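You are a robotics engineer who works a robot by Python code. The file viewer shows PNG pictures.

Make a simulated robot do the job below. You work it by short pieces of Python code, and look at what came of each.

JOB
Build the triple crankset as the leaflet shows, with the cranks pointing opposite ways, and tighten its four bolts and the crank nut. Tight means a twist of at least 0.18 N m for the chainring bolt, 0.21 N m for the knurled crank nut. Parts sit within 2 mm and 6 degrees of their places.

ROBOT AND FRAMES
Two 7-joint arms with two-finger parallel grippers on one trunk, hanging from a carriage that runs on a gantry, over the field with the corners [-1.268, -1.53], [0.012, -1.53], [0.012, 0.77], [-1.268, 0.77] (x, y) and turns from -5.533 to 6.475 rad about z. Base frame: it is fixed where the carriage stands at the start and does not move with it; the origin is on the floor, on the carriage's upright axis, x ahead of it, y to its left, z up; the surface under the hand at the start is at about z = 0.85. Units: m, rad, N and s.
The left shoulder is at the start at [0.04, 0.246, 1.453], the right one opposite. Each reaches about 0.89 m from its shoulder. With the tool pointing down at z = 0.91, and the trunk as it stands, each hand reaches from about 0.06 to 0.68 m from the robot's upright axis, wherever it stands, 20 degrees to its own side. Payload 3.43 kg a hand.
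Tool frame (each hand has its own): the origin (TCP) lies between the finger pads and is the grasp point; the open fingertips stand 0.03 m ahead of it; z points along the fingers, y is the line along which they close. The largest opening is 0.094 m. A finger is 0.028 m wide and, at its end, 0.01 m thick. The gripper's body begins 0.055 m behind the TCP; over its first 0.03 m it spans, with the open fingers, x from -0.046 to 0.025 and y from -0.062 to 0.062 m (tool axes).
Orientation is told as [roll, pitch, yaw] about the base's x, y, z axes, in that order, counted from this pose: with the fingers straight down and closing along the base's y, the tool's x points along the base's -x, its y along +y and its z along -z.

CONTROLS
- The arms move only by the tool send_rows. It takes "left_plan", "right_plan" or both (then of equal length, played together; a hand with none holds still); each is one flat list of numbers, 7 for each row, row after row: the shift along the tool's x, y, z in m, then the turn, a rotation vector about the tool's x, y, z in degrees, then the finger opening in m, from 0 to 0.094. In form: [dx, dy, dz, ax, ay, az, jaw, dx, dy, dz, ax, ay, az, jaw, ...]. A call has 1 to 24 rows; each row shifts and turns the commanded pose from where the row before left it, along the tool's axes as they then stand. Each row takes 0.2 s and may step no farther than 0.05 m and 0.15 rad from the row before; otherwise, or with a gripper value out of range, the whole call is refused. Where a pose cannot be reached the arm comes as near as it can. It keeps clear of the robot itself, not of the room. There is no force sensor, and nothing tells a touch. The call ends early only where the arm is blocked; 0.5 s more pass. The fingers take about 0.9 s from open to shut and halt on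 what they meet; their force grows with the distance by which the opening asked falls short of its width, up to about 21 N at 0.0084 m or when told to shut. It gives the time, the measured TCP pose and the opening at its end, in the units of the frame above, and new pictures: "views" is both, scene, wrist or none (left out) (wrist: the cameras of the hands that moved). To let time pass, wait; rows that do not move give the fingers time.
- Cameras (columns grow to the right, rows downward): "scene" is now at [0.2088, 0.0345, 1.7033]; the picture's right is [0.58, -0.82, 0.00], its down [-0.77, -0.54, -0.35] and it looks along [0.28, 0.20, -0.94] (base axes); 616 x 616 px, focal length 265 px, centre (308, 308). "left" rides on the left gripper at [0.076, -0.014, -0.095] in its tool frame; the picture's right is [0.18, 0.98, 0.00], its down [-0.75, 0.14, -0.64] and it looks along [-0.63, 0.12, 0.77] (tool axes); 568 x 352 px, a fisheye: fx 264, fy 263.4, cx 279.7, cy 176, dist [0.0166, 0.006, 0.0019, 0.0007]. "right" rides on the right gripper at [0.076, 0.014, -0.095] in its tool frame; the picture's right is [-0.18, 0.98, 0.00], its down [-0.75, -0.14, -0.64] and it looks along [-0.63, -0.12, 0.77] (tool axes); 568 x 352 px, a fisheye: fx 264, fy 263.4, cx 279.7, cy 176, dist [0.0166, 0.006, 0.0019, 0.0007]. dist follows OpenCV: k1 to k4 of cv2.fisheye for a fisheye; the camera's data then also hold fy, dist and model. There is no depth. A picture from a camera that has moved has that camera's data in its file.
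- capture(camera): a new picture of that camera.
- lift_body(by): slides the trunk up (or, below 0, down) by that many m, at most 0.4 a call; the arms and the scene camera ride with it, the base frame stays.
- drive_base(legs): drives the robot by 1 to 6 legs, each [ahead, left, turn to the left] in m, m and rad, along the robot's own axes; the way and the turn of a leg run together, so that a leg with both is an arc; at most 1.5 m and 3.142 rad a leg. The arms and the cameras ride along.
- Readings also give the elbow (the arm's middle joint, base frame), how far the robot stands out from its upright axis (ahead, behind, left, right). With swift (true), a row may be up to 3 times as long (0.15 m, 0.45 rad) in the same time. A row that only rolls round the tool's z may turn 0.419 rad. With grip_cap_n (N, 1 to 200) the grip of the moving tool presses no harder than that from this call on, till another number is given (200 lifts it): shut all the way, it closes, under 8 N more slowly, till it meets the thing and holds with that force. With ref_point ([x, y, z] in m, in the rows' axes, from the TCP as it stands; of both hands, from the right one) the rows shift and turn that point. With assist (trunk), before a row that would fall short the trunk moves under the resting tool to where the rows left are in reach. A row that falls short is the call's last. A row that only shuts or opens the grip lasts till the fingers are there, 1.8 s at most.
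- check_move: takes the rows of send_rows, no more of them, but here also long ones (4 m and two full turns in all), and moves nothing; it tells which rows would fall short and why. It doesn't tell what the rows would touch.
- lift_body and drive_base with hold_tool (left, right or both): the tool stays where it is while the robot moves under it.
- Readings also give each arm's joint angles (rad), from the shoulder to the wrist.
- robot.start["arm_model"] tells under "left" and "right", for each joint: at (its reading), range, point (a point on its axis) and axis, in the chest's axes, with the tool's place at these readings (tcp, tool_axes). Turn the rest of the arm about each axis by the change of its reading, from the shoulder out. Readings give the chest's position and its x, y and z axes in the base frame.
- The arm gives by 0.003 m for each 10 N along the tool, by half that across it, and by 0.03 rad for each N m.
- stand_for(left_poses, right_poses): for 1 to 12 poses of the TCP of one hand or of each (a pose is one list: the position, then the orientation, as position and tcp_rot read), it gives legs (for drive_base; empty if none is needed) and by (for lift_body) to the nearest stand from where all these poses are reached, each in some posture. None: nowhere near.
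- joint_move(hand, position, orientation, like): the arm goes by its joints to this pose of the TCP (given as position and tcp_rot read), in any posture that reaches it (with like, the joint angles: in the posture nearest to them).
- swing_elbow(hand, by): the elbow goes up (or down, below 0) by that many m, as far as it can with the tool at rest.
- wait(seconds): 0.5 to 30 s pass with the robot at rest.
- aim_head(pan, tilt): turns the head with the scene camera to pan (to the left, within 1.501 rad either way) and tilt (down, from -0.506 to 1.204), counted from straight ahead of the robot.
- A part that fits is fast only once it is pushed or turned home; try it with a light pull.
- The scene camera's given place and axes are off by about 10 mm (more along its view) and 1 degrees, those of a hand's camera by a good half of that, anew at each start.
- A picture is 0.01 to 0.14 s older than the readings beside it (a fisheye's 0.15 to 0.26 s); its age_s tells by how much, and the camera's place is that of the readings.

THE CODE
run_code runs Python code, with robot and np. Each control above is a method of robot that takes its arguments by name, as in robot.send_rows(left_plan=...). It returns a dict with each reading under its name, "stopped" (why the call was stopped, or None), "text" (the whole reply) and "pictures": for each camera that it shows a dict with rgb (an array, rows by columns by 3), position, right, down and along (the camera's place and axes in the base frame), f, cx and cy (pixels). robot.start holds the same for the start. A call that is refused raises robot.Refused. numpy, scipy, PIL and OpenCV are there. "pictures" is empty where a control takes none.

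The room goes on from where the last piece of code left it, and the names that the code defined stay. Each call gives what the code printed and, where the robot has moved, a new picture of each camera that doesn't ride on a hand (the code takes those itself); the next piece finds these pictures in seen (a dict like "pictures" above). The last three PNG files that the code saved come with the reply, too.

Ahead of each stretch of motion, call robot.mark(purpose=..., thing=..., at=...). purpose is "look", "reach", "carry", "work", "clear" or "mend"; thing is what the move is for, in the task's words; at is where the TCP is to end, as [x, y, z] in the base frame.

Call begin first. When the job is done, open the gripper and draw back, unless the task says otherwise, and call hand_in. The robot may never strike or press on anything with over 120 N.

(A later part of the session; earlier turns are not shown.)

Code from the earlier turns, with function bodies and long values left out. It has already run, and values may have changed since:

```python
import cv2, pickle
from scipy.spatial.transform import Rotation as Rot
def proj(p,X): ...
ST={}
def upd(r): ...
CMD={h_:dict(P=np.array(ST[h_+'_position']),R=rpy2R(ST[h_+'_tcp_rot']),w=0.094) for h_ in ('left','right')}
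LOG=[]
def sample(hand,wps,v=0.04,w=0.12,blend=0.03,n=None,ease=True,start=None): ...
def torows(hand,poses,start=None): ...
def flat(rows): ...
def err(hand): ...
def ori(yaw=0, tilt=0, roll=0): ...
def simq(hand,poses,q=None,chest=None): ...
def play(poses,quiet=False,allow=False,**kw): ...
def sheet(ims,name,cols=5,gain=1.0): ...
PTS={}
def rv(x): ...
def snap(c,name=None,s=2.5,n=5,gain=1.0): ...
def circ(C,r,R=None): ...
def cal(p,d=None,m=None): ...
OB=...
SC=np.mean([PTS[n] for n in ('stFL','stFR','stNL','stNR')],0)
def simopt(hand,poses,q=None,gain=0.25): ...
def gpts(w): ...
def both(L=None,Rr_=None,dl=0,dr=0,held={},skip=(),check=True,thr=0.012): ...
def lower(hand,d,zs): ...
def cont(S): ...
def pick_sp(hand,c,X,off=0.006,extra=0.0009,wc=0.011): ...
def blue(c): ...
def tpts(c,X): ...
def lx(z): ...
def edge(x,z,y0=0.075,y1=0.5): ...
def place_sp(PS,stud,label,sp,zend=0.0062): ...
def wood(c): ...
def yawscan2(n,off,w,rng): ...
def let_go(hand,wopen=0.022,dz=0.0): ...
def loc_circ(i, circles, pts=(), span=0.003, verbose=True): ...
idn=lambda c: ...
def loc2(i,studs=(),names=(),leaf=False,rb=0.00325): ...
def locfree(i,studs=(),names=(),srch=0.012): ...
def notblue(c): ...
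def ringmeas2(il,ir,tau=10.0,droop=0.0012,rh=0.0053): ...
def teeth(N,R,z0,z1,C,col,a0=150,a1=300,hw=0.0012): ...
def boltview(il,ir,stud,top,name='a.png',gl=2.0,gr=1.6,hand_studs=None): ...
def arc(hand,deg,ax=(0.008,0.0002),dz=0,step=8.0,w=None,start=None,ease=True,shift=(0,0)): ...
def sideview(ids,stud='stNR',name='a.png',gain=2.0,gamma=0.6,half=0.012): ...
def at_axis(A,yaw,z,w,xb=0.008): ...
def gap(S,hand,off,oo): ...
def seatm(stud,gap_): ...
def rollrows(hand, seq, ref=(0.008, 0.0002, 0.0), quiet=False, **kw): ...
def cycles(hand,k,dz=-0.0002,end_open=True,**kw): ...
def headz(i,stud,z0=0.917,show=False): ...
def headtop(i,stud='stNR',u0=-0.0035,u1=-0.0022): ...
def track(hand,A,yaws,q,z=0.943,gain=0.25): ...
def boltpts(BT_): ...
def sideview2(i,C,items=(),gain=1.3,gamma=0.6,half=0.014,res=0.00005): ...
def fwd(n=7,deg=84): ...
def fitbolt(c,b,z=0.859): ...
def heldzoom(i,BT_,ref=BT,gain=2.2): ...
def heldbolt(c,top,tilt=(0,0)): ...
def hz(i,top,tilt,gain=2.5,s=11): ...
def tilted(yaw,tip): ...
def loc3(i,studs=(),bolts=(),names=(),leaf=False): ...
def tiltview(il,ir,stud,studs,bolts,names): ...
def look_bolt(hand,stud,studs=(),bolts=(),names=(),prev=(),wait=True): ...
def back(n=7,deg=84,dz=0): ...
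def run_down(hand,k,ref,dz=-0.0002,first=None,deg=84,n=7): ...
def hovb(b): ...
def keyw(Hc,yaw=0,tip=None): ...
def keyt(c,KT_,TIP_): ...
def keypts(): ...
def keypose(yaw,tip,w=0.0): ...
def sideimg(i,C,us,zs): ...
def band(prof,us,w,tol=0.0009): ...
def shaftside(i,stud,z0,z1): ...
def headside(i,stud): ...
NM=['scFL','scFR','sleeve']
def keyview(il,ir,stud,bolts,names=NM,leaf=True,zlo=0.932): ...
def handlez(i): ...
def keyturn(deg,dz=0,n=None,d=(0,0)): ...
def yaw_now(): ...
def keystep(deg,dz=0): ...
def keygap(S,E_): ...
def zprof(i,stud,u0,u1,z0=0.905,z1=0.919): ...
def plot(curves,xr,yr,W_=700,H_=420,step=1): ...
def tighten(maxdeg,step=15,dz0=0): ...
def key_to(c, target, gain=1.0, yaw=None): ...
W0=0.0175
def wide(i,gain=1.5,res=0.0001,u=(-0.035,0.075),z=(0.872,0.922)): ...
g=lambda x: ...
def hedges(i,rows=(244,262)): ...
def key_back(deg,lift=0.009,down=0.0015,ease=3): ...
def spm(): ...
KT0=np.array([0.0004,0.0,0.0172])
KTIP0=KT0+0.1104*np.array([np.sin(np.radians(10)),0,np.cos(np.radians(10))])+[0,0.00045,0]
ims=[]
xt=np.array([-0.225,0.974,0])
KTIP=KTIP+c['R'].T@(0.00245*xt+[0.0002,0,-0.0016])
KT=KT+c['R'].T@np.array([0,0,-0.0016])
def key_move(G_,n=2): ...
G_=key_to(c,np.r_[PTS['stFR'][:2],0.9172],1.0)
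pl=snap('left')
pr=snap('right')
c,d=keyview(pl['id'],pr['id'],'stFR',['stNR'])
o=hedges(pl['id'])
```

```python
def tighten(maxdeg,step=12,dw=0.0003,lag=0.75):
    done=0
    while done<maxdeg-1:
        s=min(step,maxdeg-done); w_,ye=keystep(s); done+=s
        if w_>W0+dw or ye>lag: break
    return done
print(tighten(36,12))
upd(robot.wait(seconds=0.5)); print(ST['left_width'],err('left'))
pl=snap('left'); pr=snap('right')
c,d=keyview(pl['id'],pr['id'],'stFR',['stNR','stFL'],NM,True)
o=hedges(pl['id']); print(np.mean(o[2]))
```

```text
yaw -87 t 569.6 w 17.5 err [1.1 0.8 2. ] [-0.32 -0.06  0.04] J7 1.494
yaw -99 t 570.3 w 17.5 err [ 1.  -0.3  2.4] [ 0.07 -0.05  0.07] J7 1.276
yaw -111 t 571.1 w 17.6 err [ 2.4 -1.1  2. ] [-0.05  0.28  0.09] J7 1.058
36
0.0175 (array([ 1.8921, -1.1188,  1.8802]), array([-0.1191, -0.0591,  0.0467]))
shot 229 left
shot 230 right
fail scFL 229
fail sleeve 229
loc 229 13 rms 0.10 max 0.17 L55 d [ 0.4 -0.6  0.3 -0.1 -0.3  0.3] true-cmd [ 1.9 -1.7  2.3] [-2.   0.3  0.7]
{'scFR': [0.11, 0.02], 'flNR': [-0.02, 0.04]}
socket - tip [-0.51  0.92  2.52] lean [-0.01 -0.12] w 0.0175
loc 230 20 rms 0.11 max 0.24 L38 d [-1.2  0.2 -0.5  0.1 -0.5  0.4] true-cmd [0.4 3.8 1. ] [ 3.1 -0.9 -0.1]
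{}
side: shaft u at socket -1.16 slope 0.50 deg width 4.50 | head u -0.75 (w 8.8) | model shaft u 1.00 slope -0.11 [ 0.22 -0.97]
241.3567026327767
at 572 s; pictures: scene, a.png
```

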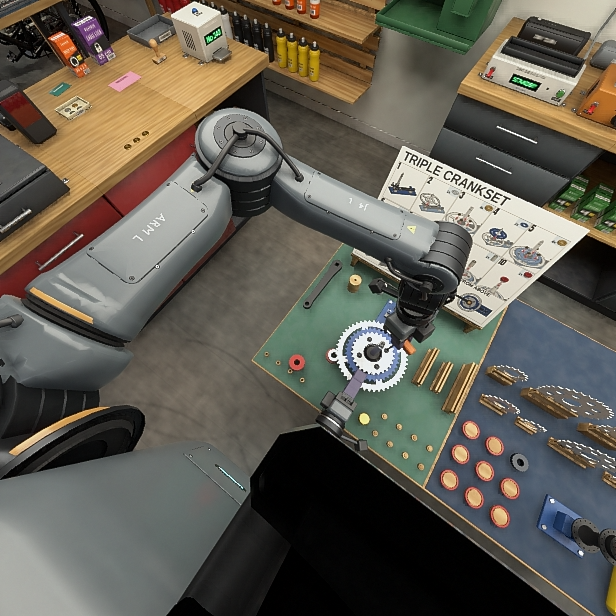

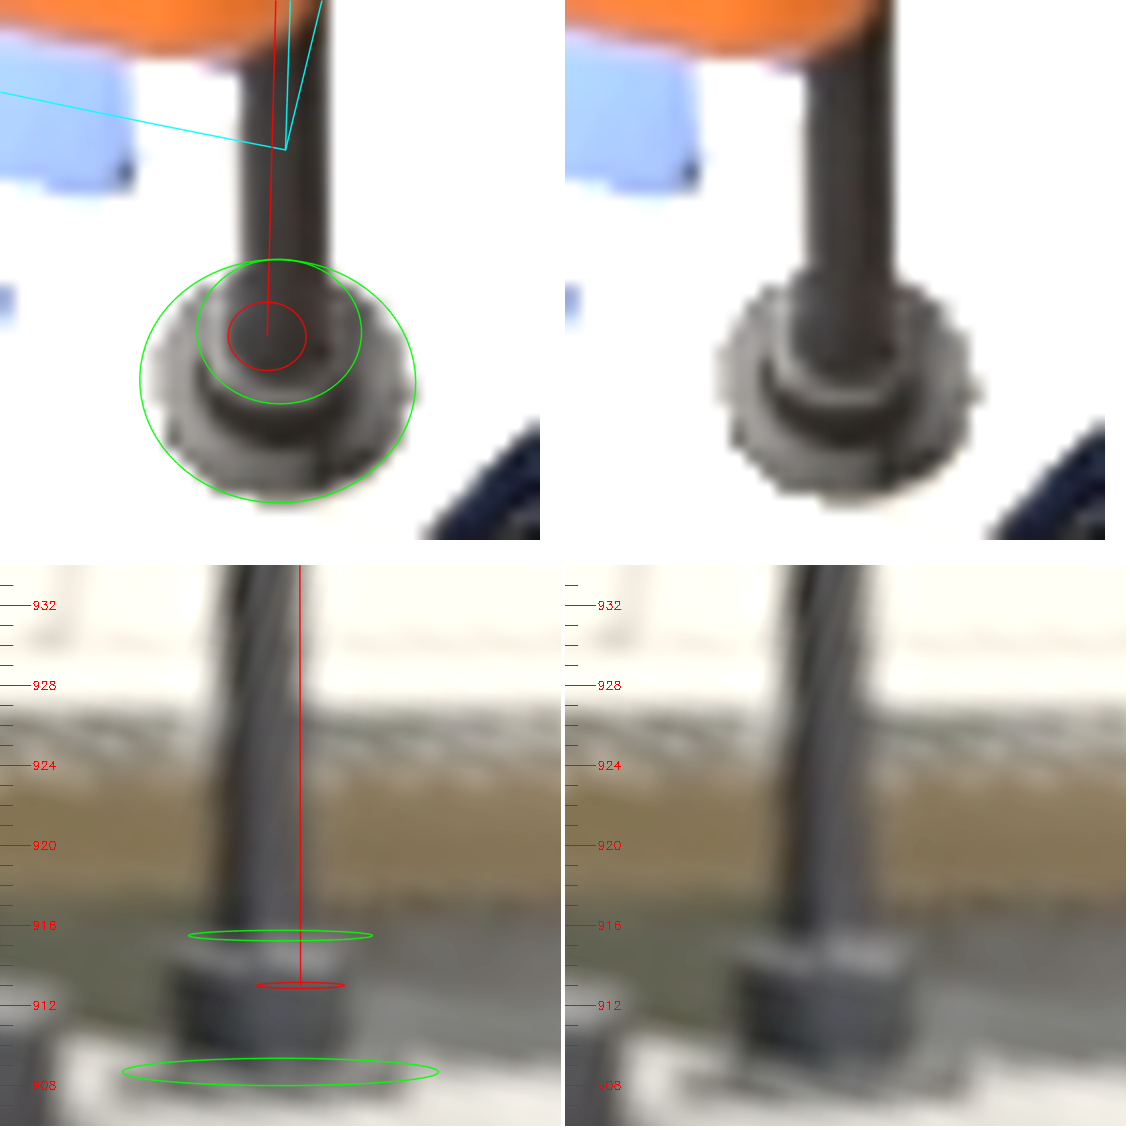

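```python
print(keygap(keyturn(84),np.array([0.002,-0.001,0.001])))
print(tighten(84,12))
upd(robot.wait(seconds=0.5)); print(ST['left_width'],err('left'))
pl=snap('left'); pr=snap('right')
c,d=keyview(pl['id'],pr['id'],'stFR',['stNR','stFL','stNL'],[],True)
o=hedges(pl['id']); print(np.mean(o[2]))
A_=wide(226,u=(-0.035,0.115)); B_=wide(pr['id'],u=(-0.035,0.115))
sheet([A_,B_,np.dstack([g(A_),g(B_),g(B_)]).astype(np.uint8)],'b.png',1)
```

```text
[np.float64(10.3), np.float64(11.3), np.float64(12.0), np.float64(12.3), np.float64(12.3), np.float64(12.0), np.float64(10.9), np.float64(8.8), np.float64(7.8), np.float64(7.9), np.float64(9.2), np.float64(5.7)]
yaw -123 t 572.7 w 17.6 err [ 0.4 -0.5 -0.5] [-0.   -0.05  0.06] J7 0.853
yaw -135 t 573.5 w 17.6 err [ 0.2  0.1 -0.4] [-0.25  0.04 -0.01] J7 0.642
yaw -147 t 574.3 w 17.6 err [ 0.4  0.  -0.4] [-0.16  0.07  0.29] J7 0.449
yaw -159 t 575.2 w 18.3 err [ 1.4  0.  -0.6] [-0.1  -0.01  0.55] J7 0.248
48
0.0183 (array([ 1.3286,  0.0101, -0.6198]), array([-0.0615, -0.1118,  0.5484]))
shot 231 left
shot 232 right
loc 231 3 rms 0.11 max 0.13 flFL d [ 0.1 -1.   0.1 -0.8 -0.1 -0.3] true-cmd [ 0.8 -0.7 -1.1] [-2.7 -1.2  7.7]
{'flNR': [0.0, 0.09], 'flNL': [-0.04, -0.09], 'flFL': [0.12, 0.05]}
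socket - tip [ 0.33 -0.07  5.89] lean [ 0.07 -0.15] w 0.0183
loc 232 19 rms 0.11 max 0.23 L41 d [-1.2  0.2 -0.5  0.1 -0.5  0.3] true-cmd [0.2 3.6 1. ] [ 3.  -0.7 -0.1]
{}
side: shaft u at socket -1.16 slope -0.05 deg width 4.55 | head u -0.98 (w 9.4) | model shaft u -0.16 slope -0.17 [ 0.22 -0.97]
242.0690785274239
at 576 s; pictures: scene, a.png, b.png
```

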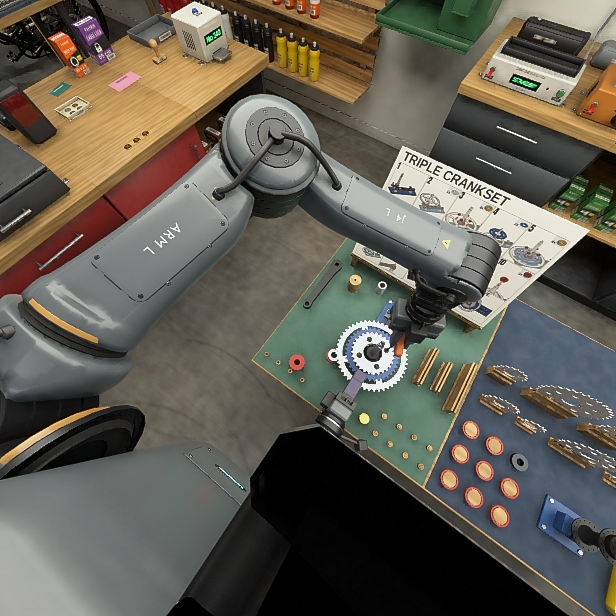

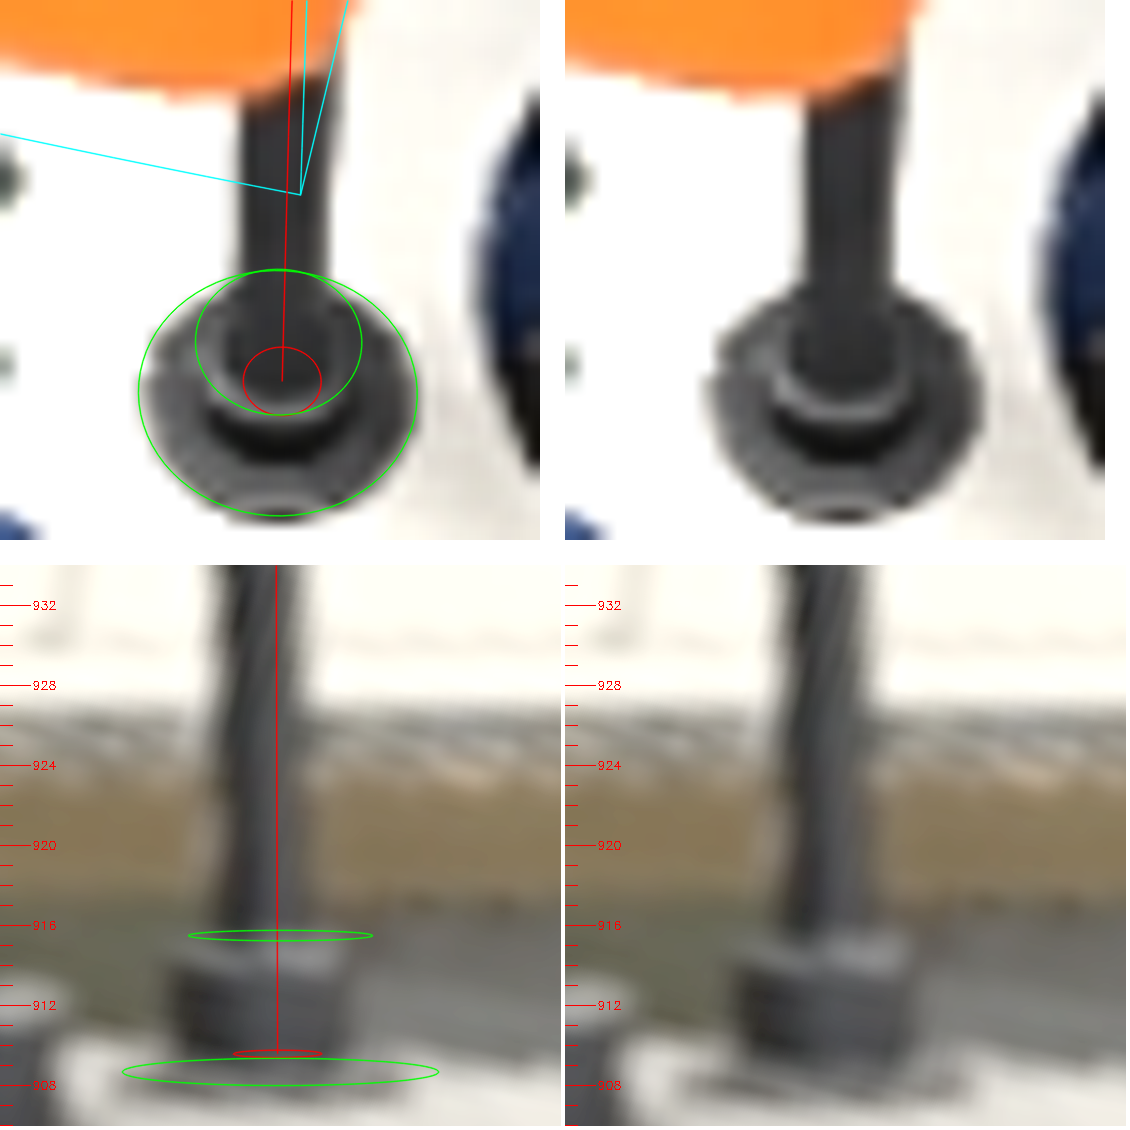

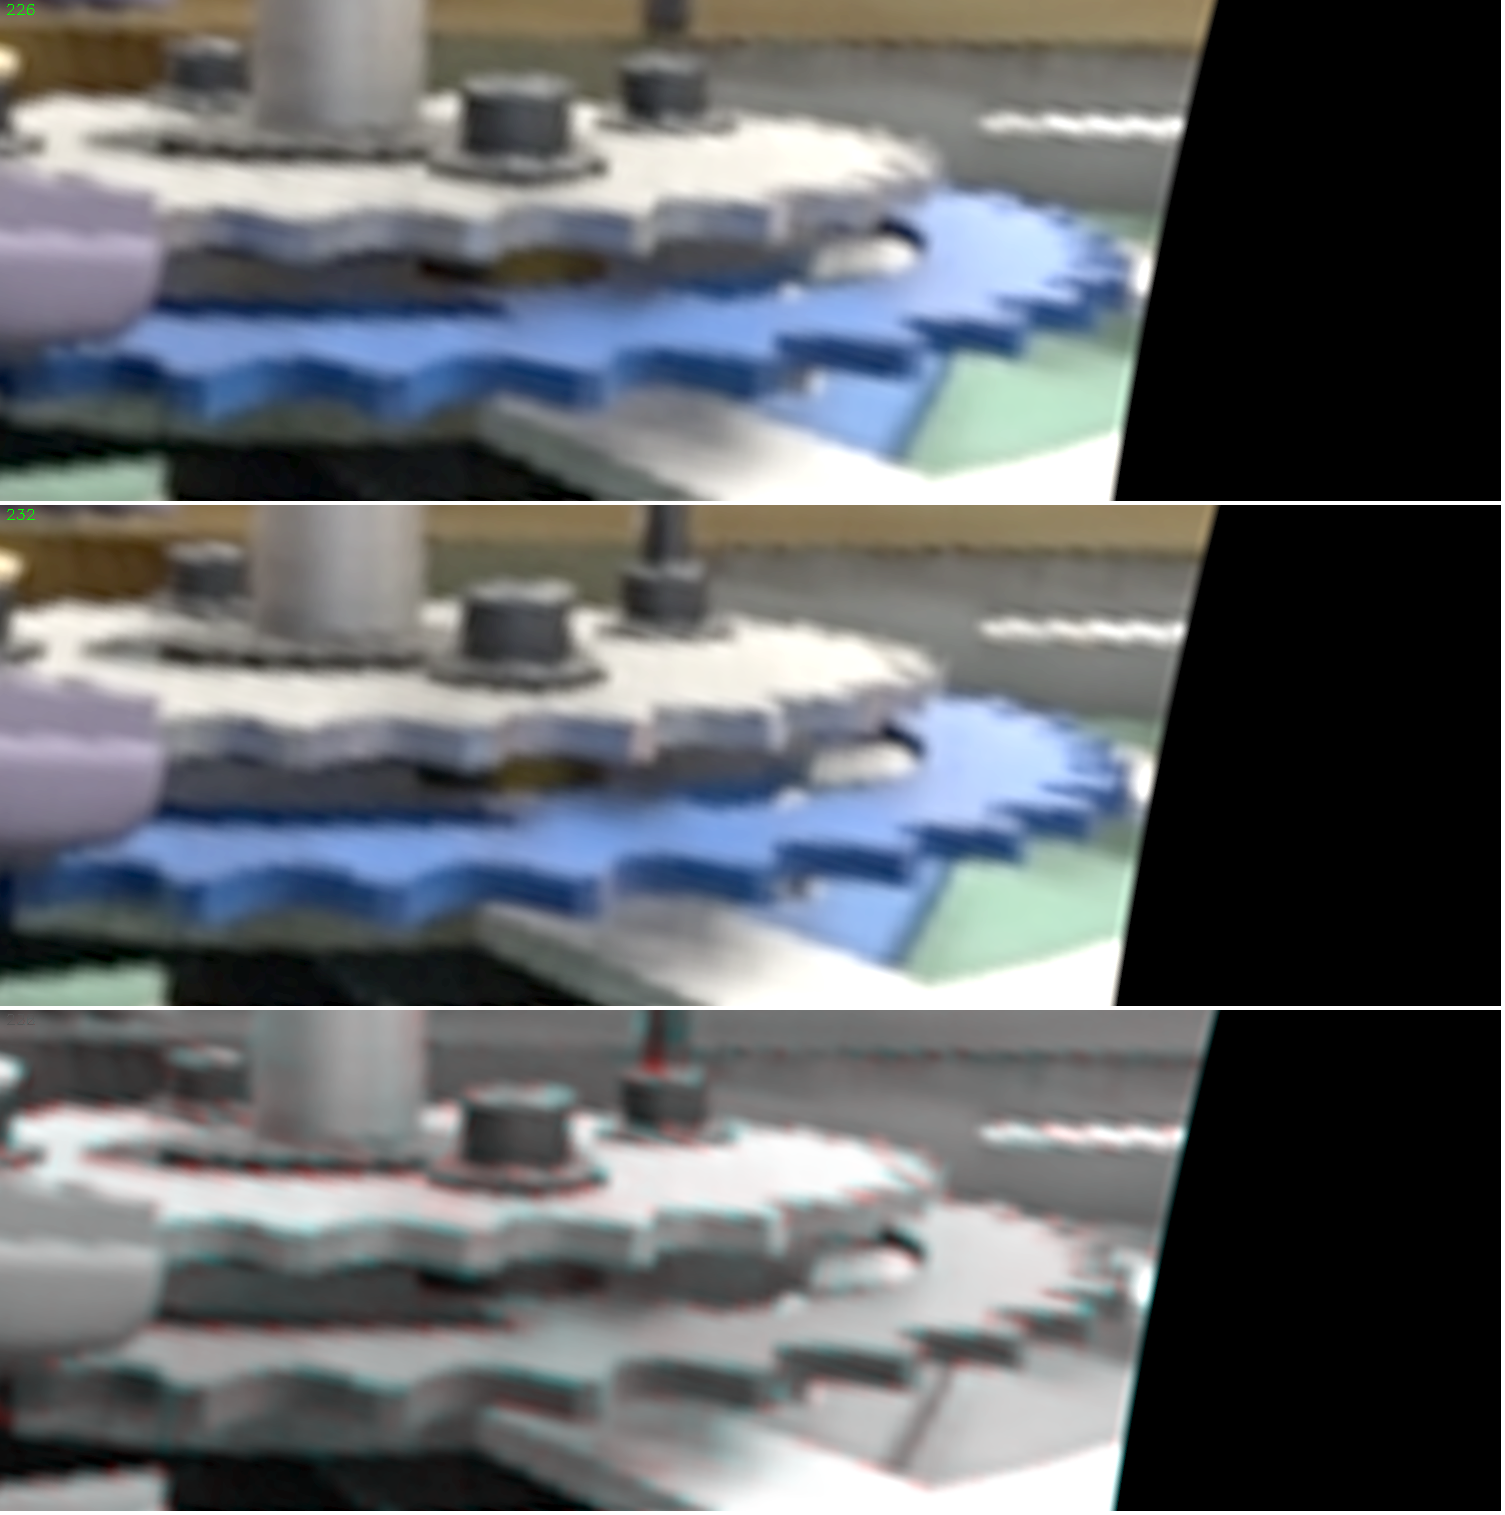

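```python
play({'left':lower('left',(0,0),(0,0))},grip_cap_n=12)
W0=0.0177
for k in range(5):
    w_,ye=keystep(6)
    if w_>0.0187 or ye>0.9: break
upd(robot.wait(seconds=0.5)); print(ST['left_width'],err('left'))
pl=snap('left'); pr=snap('right')
c,d=keyview(pl['id'],pr['id'],'stFR',['stNR','stFL','stNL'],[],True)
o=hedges(pl['id']); print(np.mean(o[2]))
```

```text
left t 576.3 P [0.4461, 0.2589, 1.041] w 0.0177 err mm [ 1.4 -0.1 -0.6] deg [0.03 0.11 0.17] q [1.714, -0.024, -2.018, 1.396, -1.103, 0.426, 0.243] cz 1.3742
yaw -165 t 577.1 w 17.7 err [ 1.9  0.1 -0.6] [-0.19  0.1   0.43] J7 0.145
yaw -171 t 577.7 w 17.7 err [ 1.6 -0.4 -1.5] [-0.04  0.32  0.38] J7 0.044
yaw -177 t 578.2 w 17.4 err [ 1.4 -0.1 -1.5] [-0.17  0.2   0.68] J7 -0.045
yaw 177 t 578.9 w 17.8 err [-0.9  0.3  0.3] [-0.1  -0.13  0.59] J7 -0.138
yaw 171 t 579.5 w 17.8 err [-0.3 -0.   0.2] [0.09 0.13 0.54] J7 -0.234
0.0178 (array([ 0.9547, -0.4058, -0.7198]), array([0.2195, 0.2314, 0.6262]))
shot 233 left
shot 234 right
loc 233 3 rms 0.09 max 0.12 flNR d [ 0.7 -0.8 -0.3 -0.7 -0.6  0.2] true-cmd [ 1.5 -1.5 -1.1] [ 2.6  2.7 11.1]
{'flNR': [0.12, 0.02], 'flNL': [0.04, -0.05], 'flFL': [-0.06, -0.05]}
socket - tip [0.16 0.11 5.86] lean [-0.16  0.15] w 0.0178
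loc 234 20 rms 0.11 max 0.31 L38 d [-1.2  0.2 -0.5  0.1 -0.4  0.4] true-cmd [-0.1  3.8  1. ] [ 3.1 -0.5 -0.1]
{}
side: shaft u at socket -1.07 slope -0.11 deg width 4.60 | head u -0.95 (w 9.0) | model shaft u 0.09 slope 0.18 [ 0.22 -0.98]
242.11729678133668
at 580 s; pictures: scene, a.png
```

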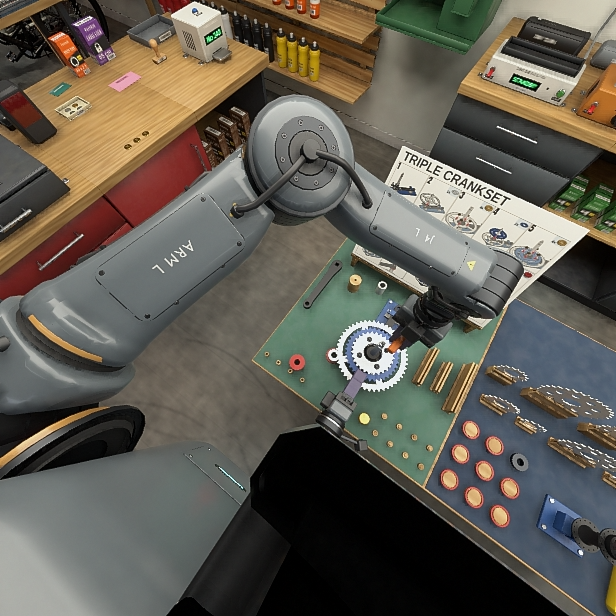

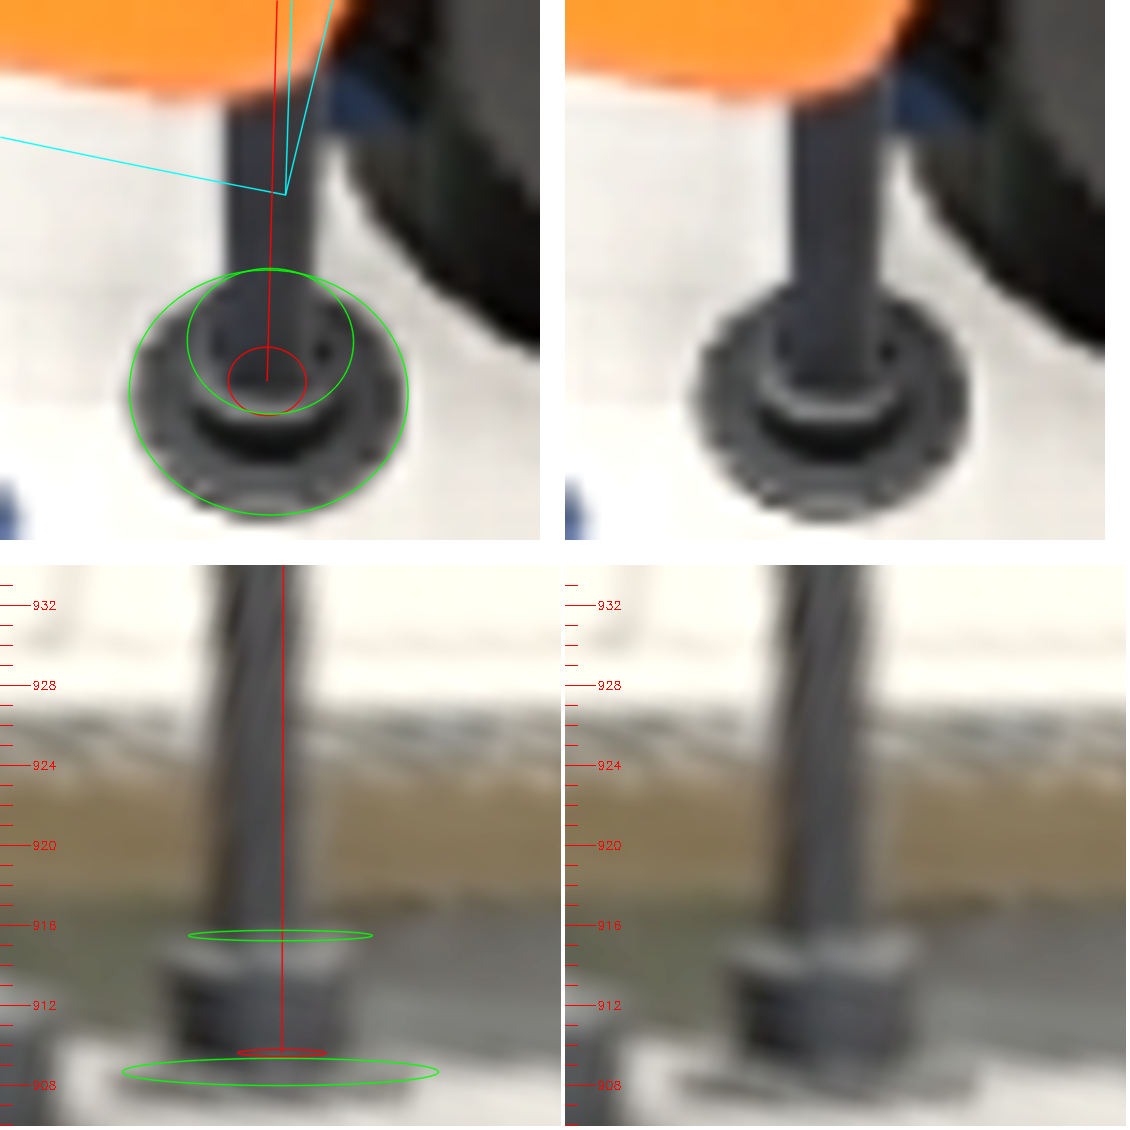

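```python
def hexang(i,stud,z=0.9145):
    c=cal(i); C=np.r_[PTS[stud][:2],z]; th=np.radians(np.arange(0,360,5)); rs=np.arange(0.0018,0.0036,0.00005)
    for it in range(4):
        X=C+np.stack([np.outer(np.cos(th),rs),np.outer(np.sin(th),rs),np.zeros((len(th),len(rs)))],-1); uv=proj(c,X.reshape(-1,3)).astype(np.float32)
        im=cv2.remap(c['rgb'],uv[:,0].reshape(len(th),-1),uv[:,1].reshape(len(th),-1),cv2.INTER_CUBIC).astype(float).mean(2)
        wt=np.clip(np.percentile(im,60,axis=1,keepdims=True)-im,0,None)**2+1e-6; r=(wt*rs).sum(1)/wt.sum(1)
        A=np.c_[np.ones(len(th)),np.cos(th),np.sin(th),np.cos(2*th),np.sin(2*th),np.cos(6*th),np.sin(6*th)]; x=np.linalg.lstsq(A,r,rcond=None)[0]; C=C+[x[1],x[2],0]
    return round(np.degrees(np.arctan2(x[6],x[5]))/6%60,1),round(np.hypot(x[5],x[6])*1000,2),round(x[0]*1000,2)
for s,ids in (('stNR',(181,183,185,187,171,174)),('stNL',(173,176,181,189)),('stFL',(189,))): print(s,[hexang(i,s) for i in ids])
print([ (round(np.degrees(np.arctan2(-l[1]['left']['R'][0,1],l[1]['left']['R'][1,1]))),l[0]['left_joint angles']) for l in LOG[-6:]])
for y in (-165,-200,-230,-260,-288):
    K_=keypose(y,np.r_[PTS['stNR'][:2],0.910]); S2=sample('left',[K_]); 
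    print(y,np.round(simq('left',S2)[-1],2),np.round(simopt('left',S2)[-1],2),robot.check_move(left_plan=flat(torows('left',S2[::2]+S2[-1:])))['text'])
```

```text
stNR [(np.float64(16.1), np.float64(0.05), np.float64(2.81)), (np.float64(19.5), np.float64(0.03), np.float64(2.79)), (np.float64(16.9), np.float64(0.05), np.float64(2.76)), (np.float64(16.2), np.float64(0.04), np.float64(2.76)), (np.float64(20.0), np.float64(0.02), np.float64(2.31)), (np.float64(32.3), np.float64(0.03), np.float64(2.3))]
stNL [(np.float64(30.4), np.float64(0.05), np.float64(2.67)), (np.float64(30.9), np.float64(0.05), np.float64(2.6)), (np.float64(19.9), np.float64(0.07), np.float64(2.51)), (np.float64(38.9), np.float64(0.04), np.float64(2.53))]
stFL [(np.float64(31.4), np.float64(0.06), np.float64(2.83))]
[(-159, [1.714, -0.024, -2.018, 1.396, -1.103, 0.426, 0.243]), (-165, [1.726, -0.045, -2.04, 1.379, -1.1, 0.454, 0.145]), (-171, [1.74, -0.075, -2.068, 1.358, -1.098, 0.487, 0.044]), (-177, [1.754, -0.094, -2.091, 1.351, -1.093, 0.506, -0.045]), (177, [1.77, -0.122, -2.115, 1.342, -1.087, 0.524, -0.138]), (171, [1.784, -0.152, -2.143, 1.325, -1.082, 0.553, -0.234])]
-165 [ 1.72  0.01 -1.98  1.6  -1.11  0.34  0.29] [ 1.72  0.01 -1.98  1.6  -1.1   0.35  0.29] every row is in reach
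-200 [ 1.82 -0.13 -2.11  1.54 -1.07  0.47 -0.26] [ 1.76 -0.11 -2.03  1.52 -1.17  0.41 -0.31] every row is in reach
-230 [ 1.92 -0.25 -2.21  1.55 -1.    0.51 -0.69] [ 1.75 -0.17 -2.01  1.49 -1.27  0.36 -0.82] every row is in reach
-260 [ 2.01 -0.34 -2.28  1.61 -0.9   0.49 -1.09] [ 1.77 -0.2  -2.02  1.52 -1.3   0.27 -1.28] every row is in reach
-288 [ 2.1  -0.39 -2.33  1.69 -0.78  0.42 -1.45] [ 1.77 -0.2  -2.    1.6  -1.31  0.15 -1.7 ] every row is in reach
at 580 s; pictures: scene
```

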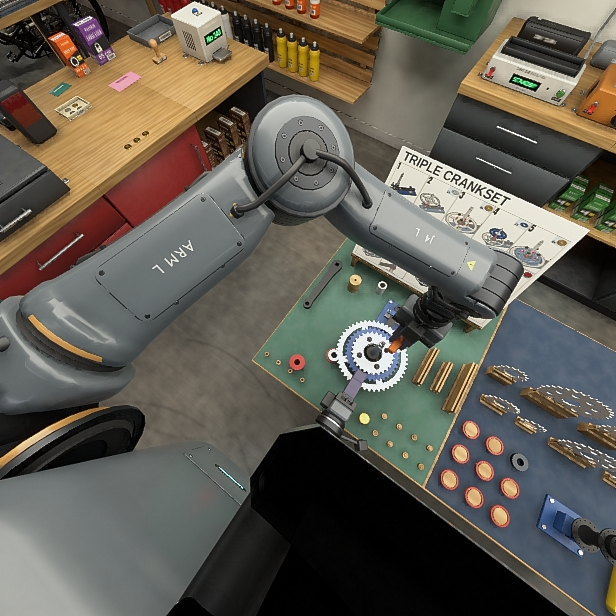

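```python
print(min((l[0]['left_joint angles'][1],l[0]['left_joint angles'][0]) for l in LOG))
def key_out(lift=0.012,ease=10):
    S=keyturn(-ease,n=2); P,R,w=S[-1]; return S+[(P+[0,0,z],R,0.0) for z in (0.003,0.008,lift)]
S=key_out(0.014)
EL=np.array([0.0025,-0.0012,-0.001])
H=keypose(-164,np.r_[PTS['stNR'][:2],0.9205]-EL)
W=[(S[-1][0]+[-0.004,-0.002,0.004],None,0),((S[-1][0]+H[0])/2+[0,-0.008,0.004],ori(-171,12),0),(H[0]+[0.003,-0.001,0.004],H[1],0),H]
S+=sample('left',W,v=0.018,w=0.1,blend=0.01,start=cont(S))
print(keygap(S,EL))
PS=both(S,None,held={'left':keypts()},skip=('bFR','stFR','ring3','ring2'))
robot.mark(purpose='carry',thing='hex key',at=[float(x) for x in H[0]])
play(PS)
upd(robot.wait(seconds=0.5))
pl=snap('left','l.png',gain=1.2); pr=snap('right')
c,d=keyview(pl['id'],pr['id'],'stNR',['stFL','stNL','stFR'],[],False)
```

```text
(-0.195, 1.295)
[np.float64(8.9), np.float64(8.2), np.float64(8.2), np.float64(8.7), np.float64(12.1), np.float64(14.2), np.float64(13.1), np.float64(9.2), np.float64(10.5), np.float64(6.2)]
left 10 rows; near: {'thread': (0.0051, 'held', 10), 'square': (0.009, 'held', 1), 'bNR': (0.0058, 'held', 10), 'hand': (0.0377, 'held', 10)}
every row is in reach
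left t 582.5 P [0.3907, 0.258, 1.0528] w 0.0175 err mm [ 0.9 -0.6  0.4] deg [0.24 0.22 0.21] q [1.742, 0.012, -1.969, 1.611, -1.112, 0.361, 0.318] cz 1.3737
shot 235 left
shot 236 right
loc 235 3 rms 1.15 max 1.95 flFL d [ 0.5 -0.4 -0.6 -0.5 -0.4 -1.2] true-cmd [ 0.4 -1.4 -0.3] [3.9 3.7 2. ]
{'flNL': [-0.08, -0.29], 'flFL': [1.95, -0.01], 'flFR': [-0.19, 0.21]}
socket - tip [ 2.58 -0.34 -5.7 ] lean [-0.21  0.23] w 0.0175
loc 236 22 rms 0.11 max 0.26 L10 d [-1.3  0.2 -0.5  0.2 -0.4  0.4] true-cmd [-0.1  3.8  0.9] [ 3.1 -0.5 -0.1]
{}
side: shaft u at socket -2.83 slope 0.26 deg width 4.80 | head u -1.55 (w 9.5) | model shaft u -1.08 slope 0.28 [ 0.28 -0.96]
at 583 s; pictures: scene, l.png, a.png
```

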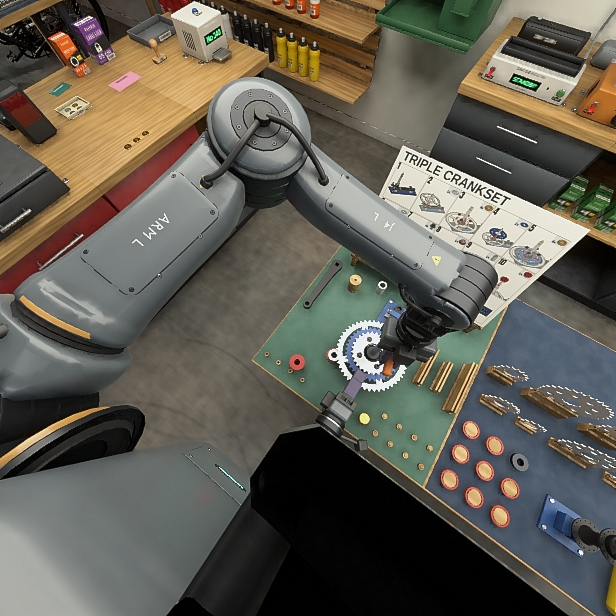

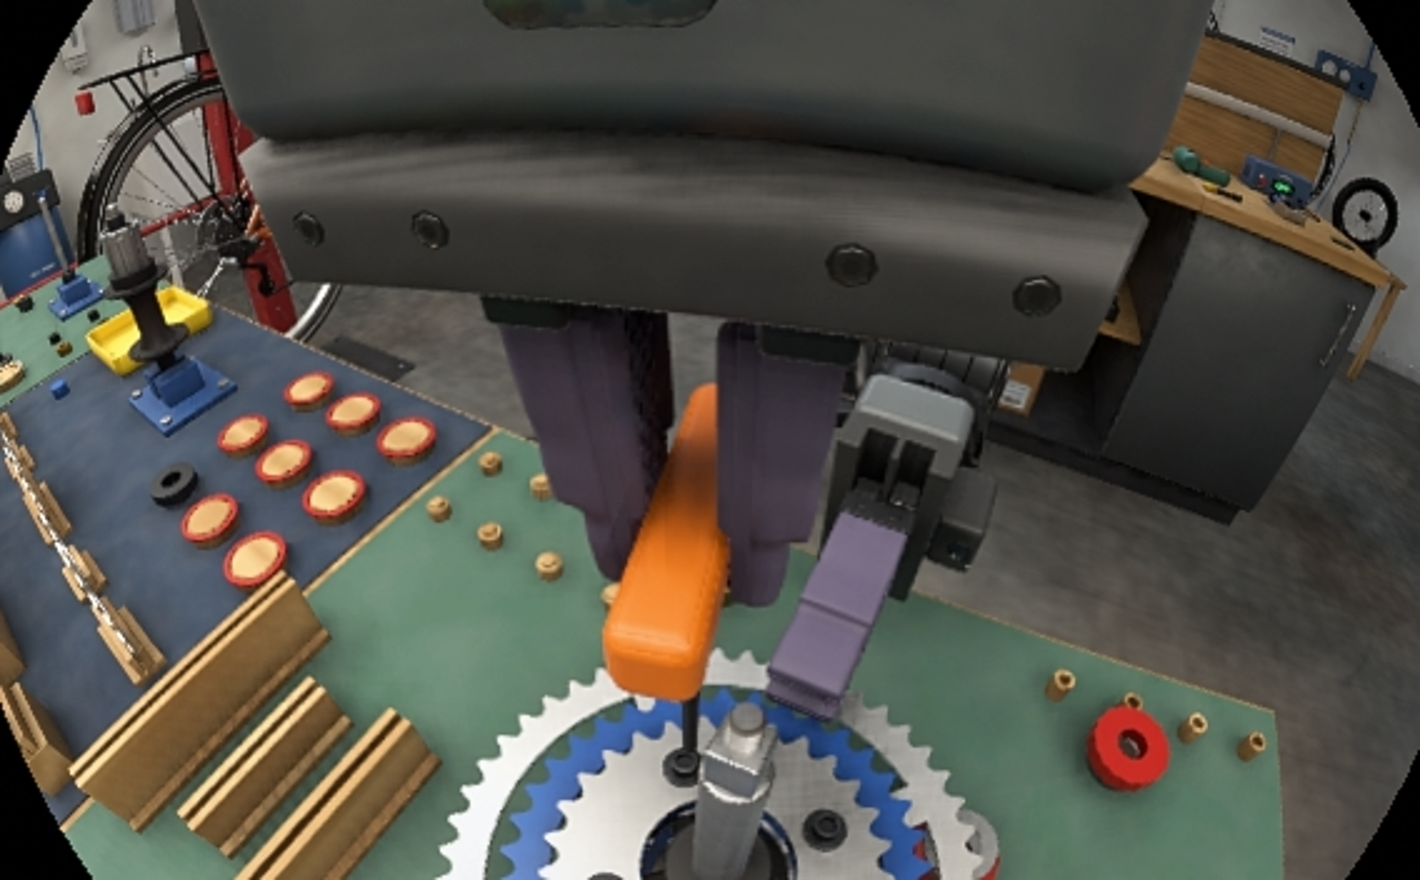

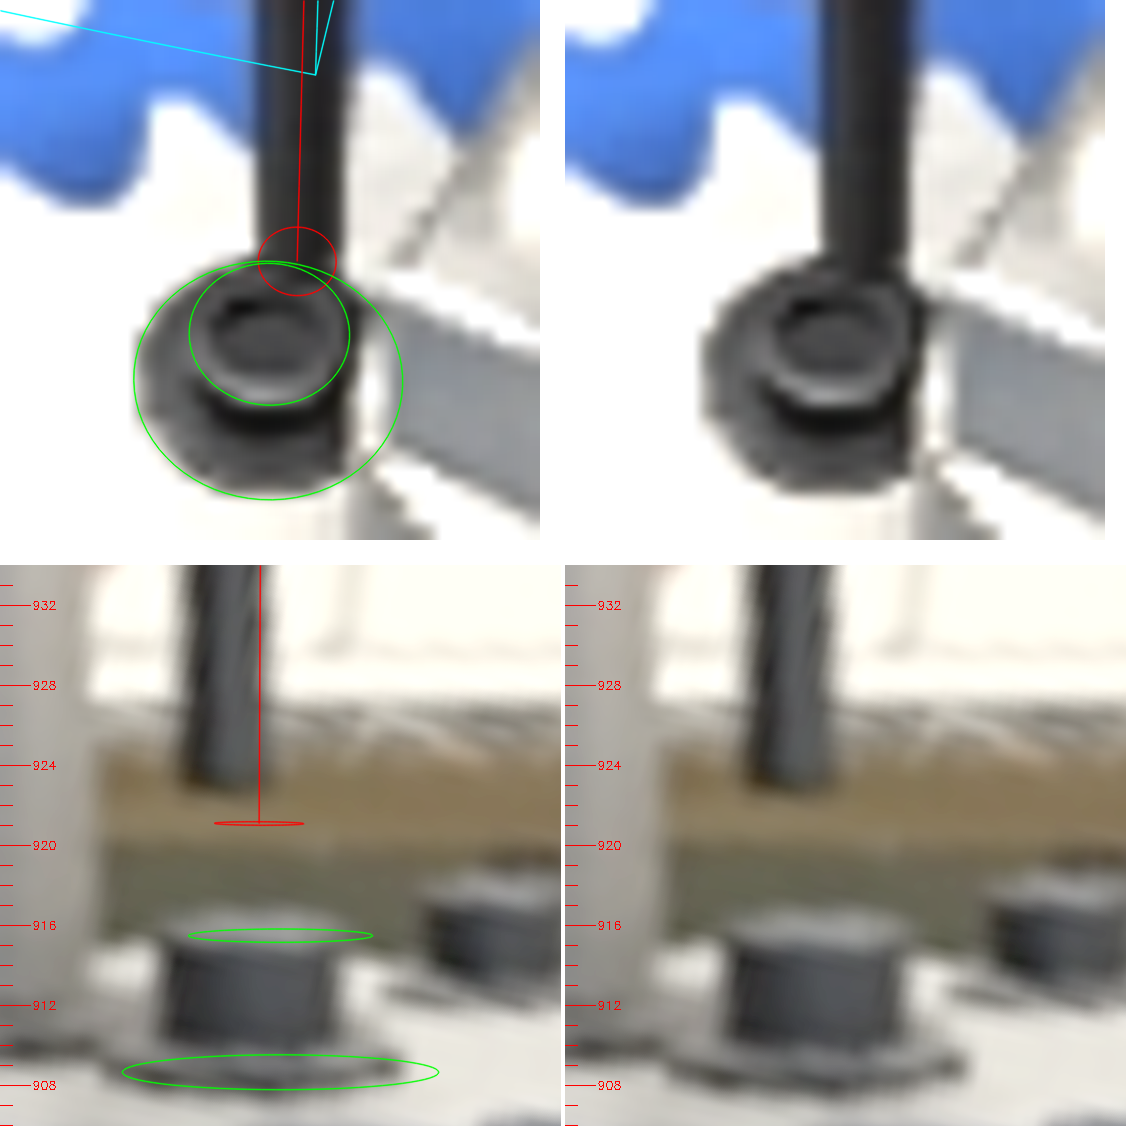

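```python
def kshift(c,dx=0,dy=0,dz=0,handle=True):
    # real tip minus model: along the hand's horizontal x and y, and up (mm)
    global KTIP,KT
    x=c['R'][:,0].copy(); x[2]=0; x/=np.linalg.norm(x); y=np.cross([0,0,-1.],x)
    KTIP=KTIP+c['R'].T@(dx*x+dy*y+[0,0,dz])/1000
    if handle: KT=KT+c['R'].T@np.array([0,0,dz])/1000
kshift(c,-0.25,-0.25,1.6)
def ktrim(dx,dy,zs,stud,bolts,names=(),leaf=False):
    play({'left':lower('left',(dx/1000,dy/1000),[z/1000 for z in zs])})
    upd(robot.wait(seconds=0.5)); pl=snap('left'); pr=snap('right')
    return keyview(pl['id'],pr['id'],stud,bolts,names,leaf)
c,d=ktrim(2.4,-0.5,(-0.5,-3,-4.5),'stNR',['stNL','stNR'])
```

```text
left t 583.8 P [0.3917, 0.2586, 1.0485] w 0.0175 err mm [-0.5  0.5  0.6] deg [0.24 0.22 0.21] q [1.733, 0.009, -1.977, 1.595, -1.108, 0.36, 0.305] cz 1.3737
shot 237 left
shot 238 right
loc 237 2 rms 0.14 max 0.19 flNL d [ 1.4 -0.7 -0.6 -0.7 -1.1 -0.4] true-cmd [ 0.9 -0.7 -0.7] [3.7 3.2 2.4]
{'flNR': [0.01, 0.02], 'flNL': [0.13, -0.15]}
socket - tip [-0.06 -0.7  -2.36] lean [-0.35  0.3 ] w 0.0175
loc 238 22 rms 0.11 max 0.27 L10 d [-1.3  0.2 -0.5  0.2 -0.4  0.5] true-cmd [-0.2  3.8  0.9] [ 3.2 -0.6  0. ]
{}
side: shaft u at socket -2.00 slope 0.33 deg width 4.30 | head u -1.55 (w 9.5) | model shaft u -0.67 slope 0.39 [ 0.28 -0.96]
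at 584 s; pictures: scene, a.png
```

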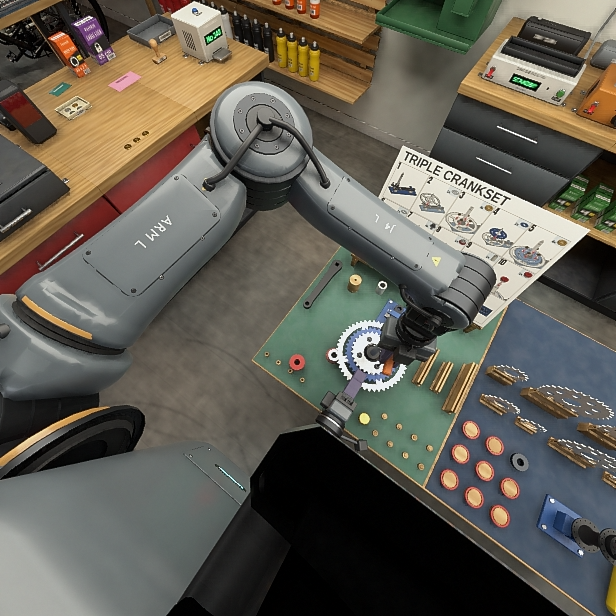

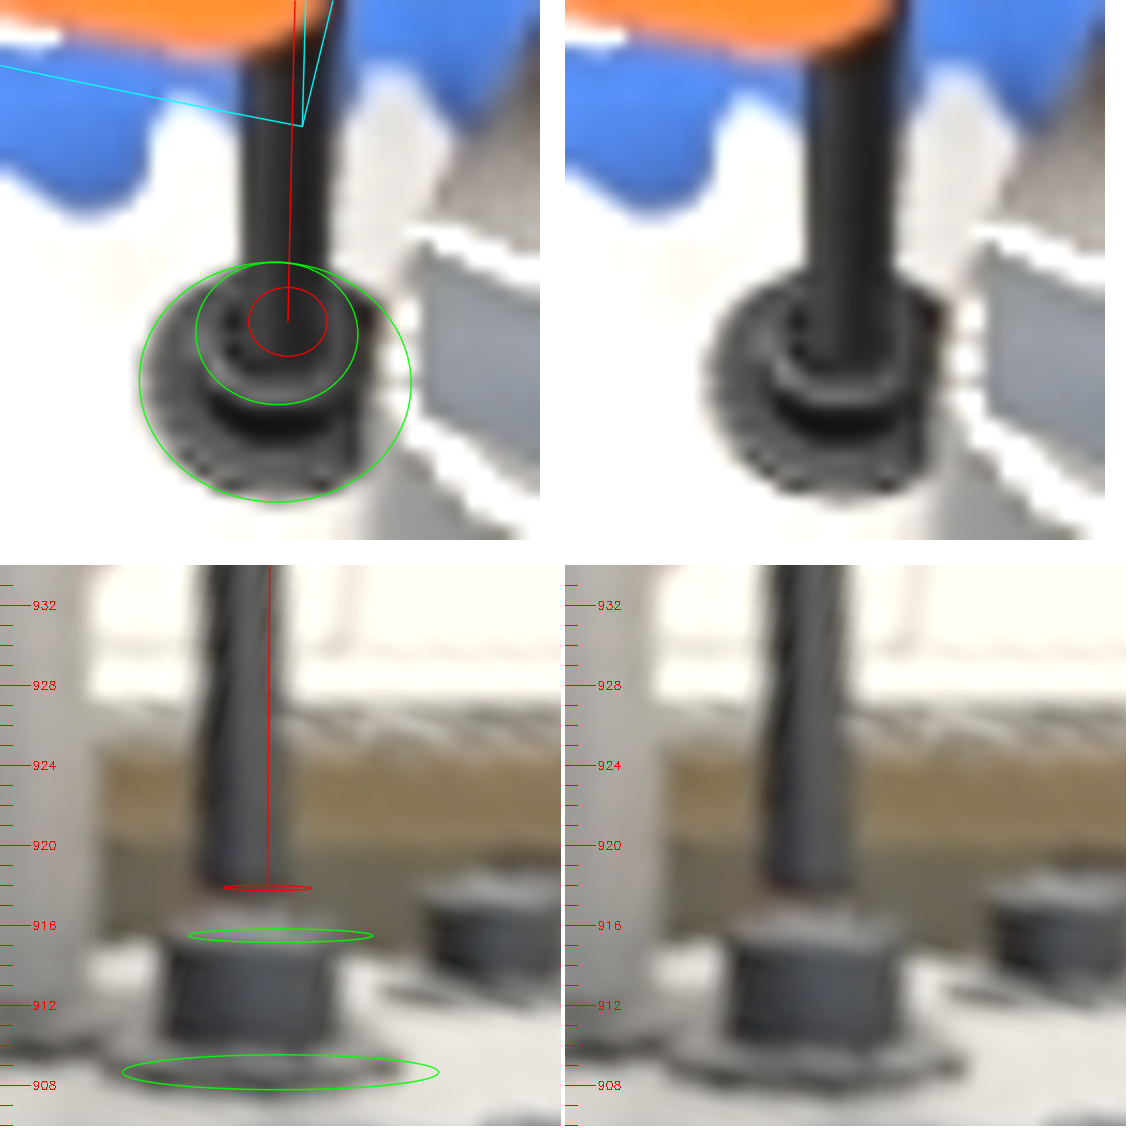

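```python
robot.mark(purpose='work',thing='chainring bolt',at=[0.392,0.258,1.042])
c,d=ktrim(0.1,-0.45,(-0.5,-2.5,-4.5,-6.0),'stNR',['stNL','stNR'])
```

```text
left t 585.4 P [0.3936, 0.2577, 1.0426] w 0.0175 err mm [1.3 0.  0.7] deg [0.3  0.24 0.2 ] q [1.723, 0.002, -1.983, 1.585, -1.105, 0.354, 0.304] cz 1.3737
shot 239 left
shot 240 right
loc 239 2 rms 0.08 max 0.09 flNL d [ 0.4 -0.2 -0.1 -0.3 -0.3 -0.2] true-cmd [ 0.8 -1.1  0.5] [4.9 4.2 2.8]
{'flNR': [0.01, 0.06], 'flNL': [0.02, -0.09]}
socket - tip [0.07 0.09 2.4 ] lean [-0.41  0.37] w 0.0175
loc 240 22 rms 0.11 max 0.24 L10 d [-1.4  0.1 -0.5  0.2 -0.4  0.5] true-cmd [-0.1  3.9  0.9] [ 3.2 -0.6 -0. ]
{}
side: shaft u at socket -1.56 slope 0.56 deg width 4.70 | head u -1.70 (w 9.5) | model shaft u 0.09 slope 0.47 [ 0.28 -0.96]
at 586 s; pictures: scene, a.png
```

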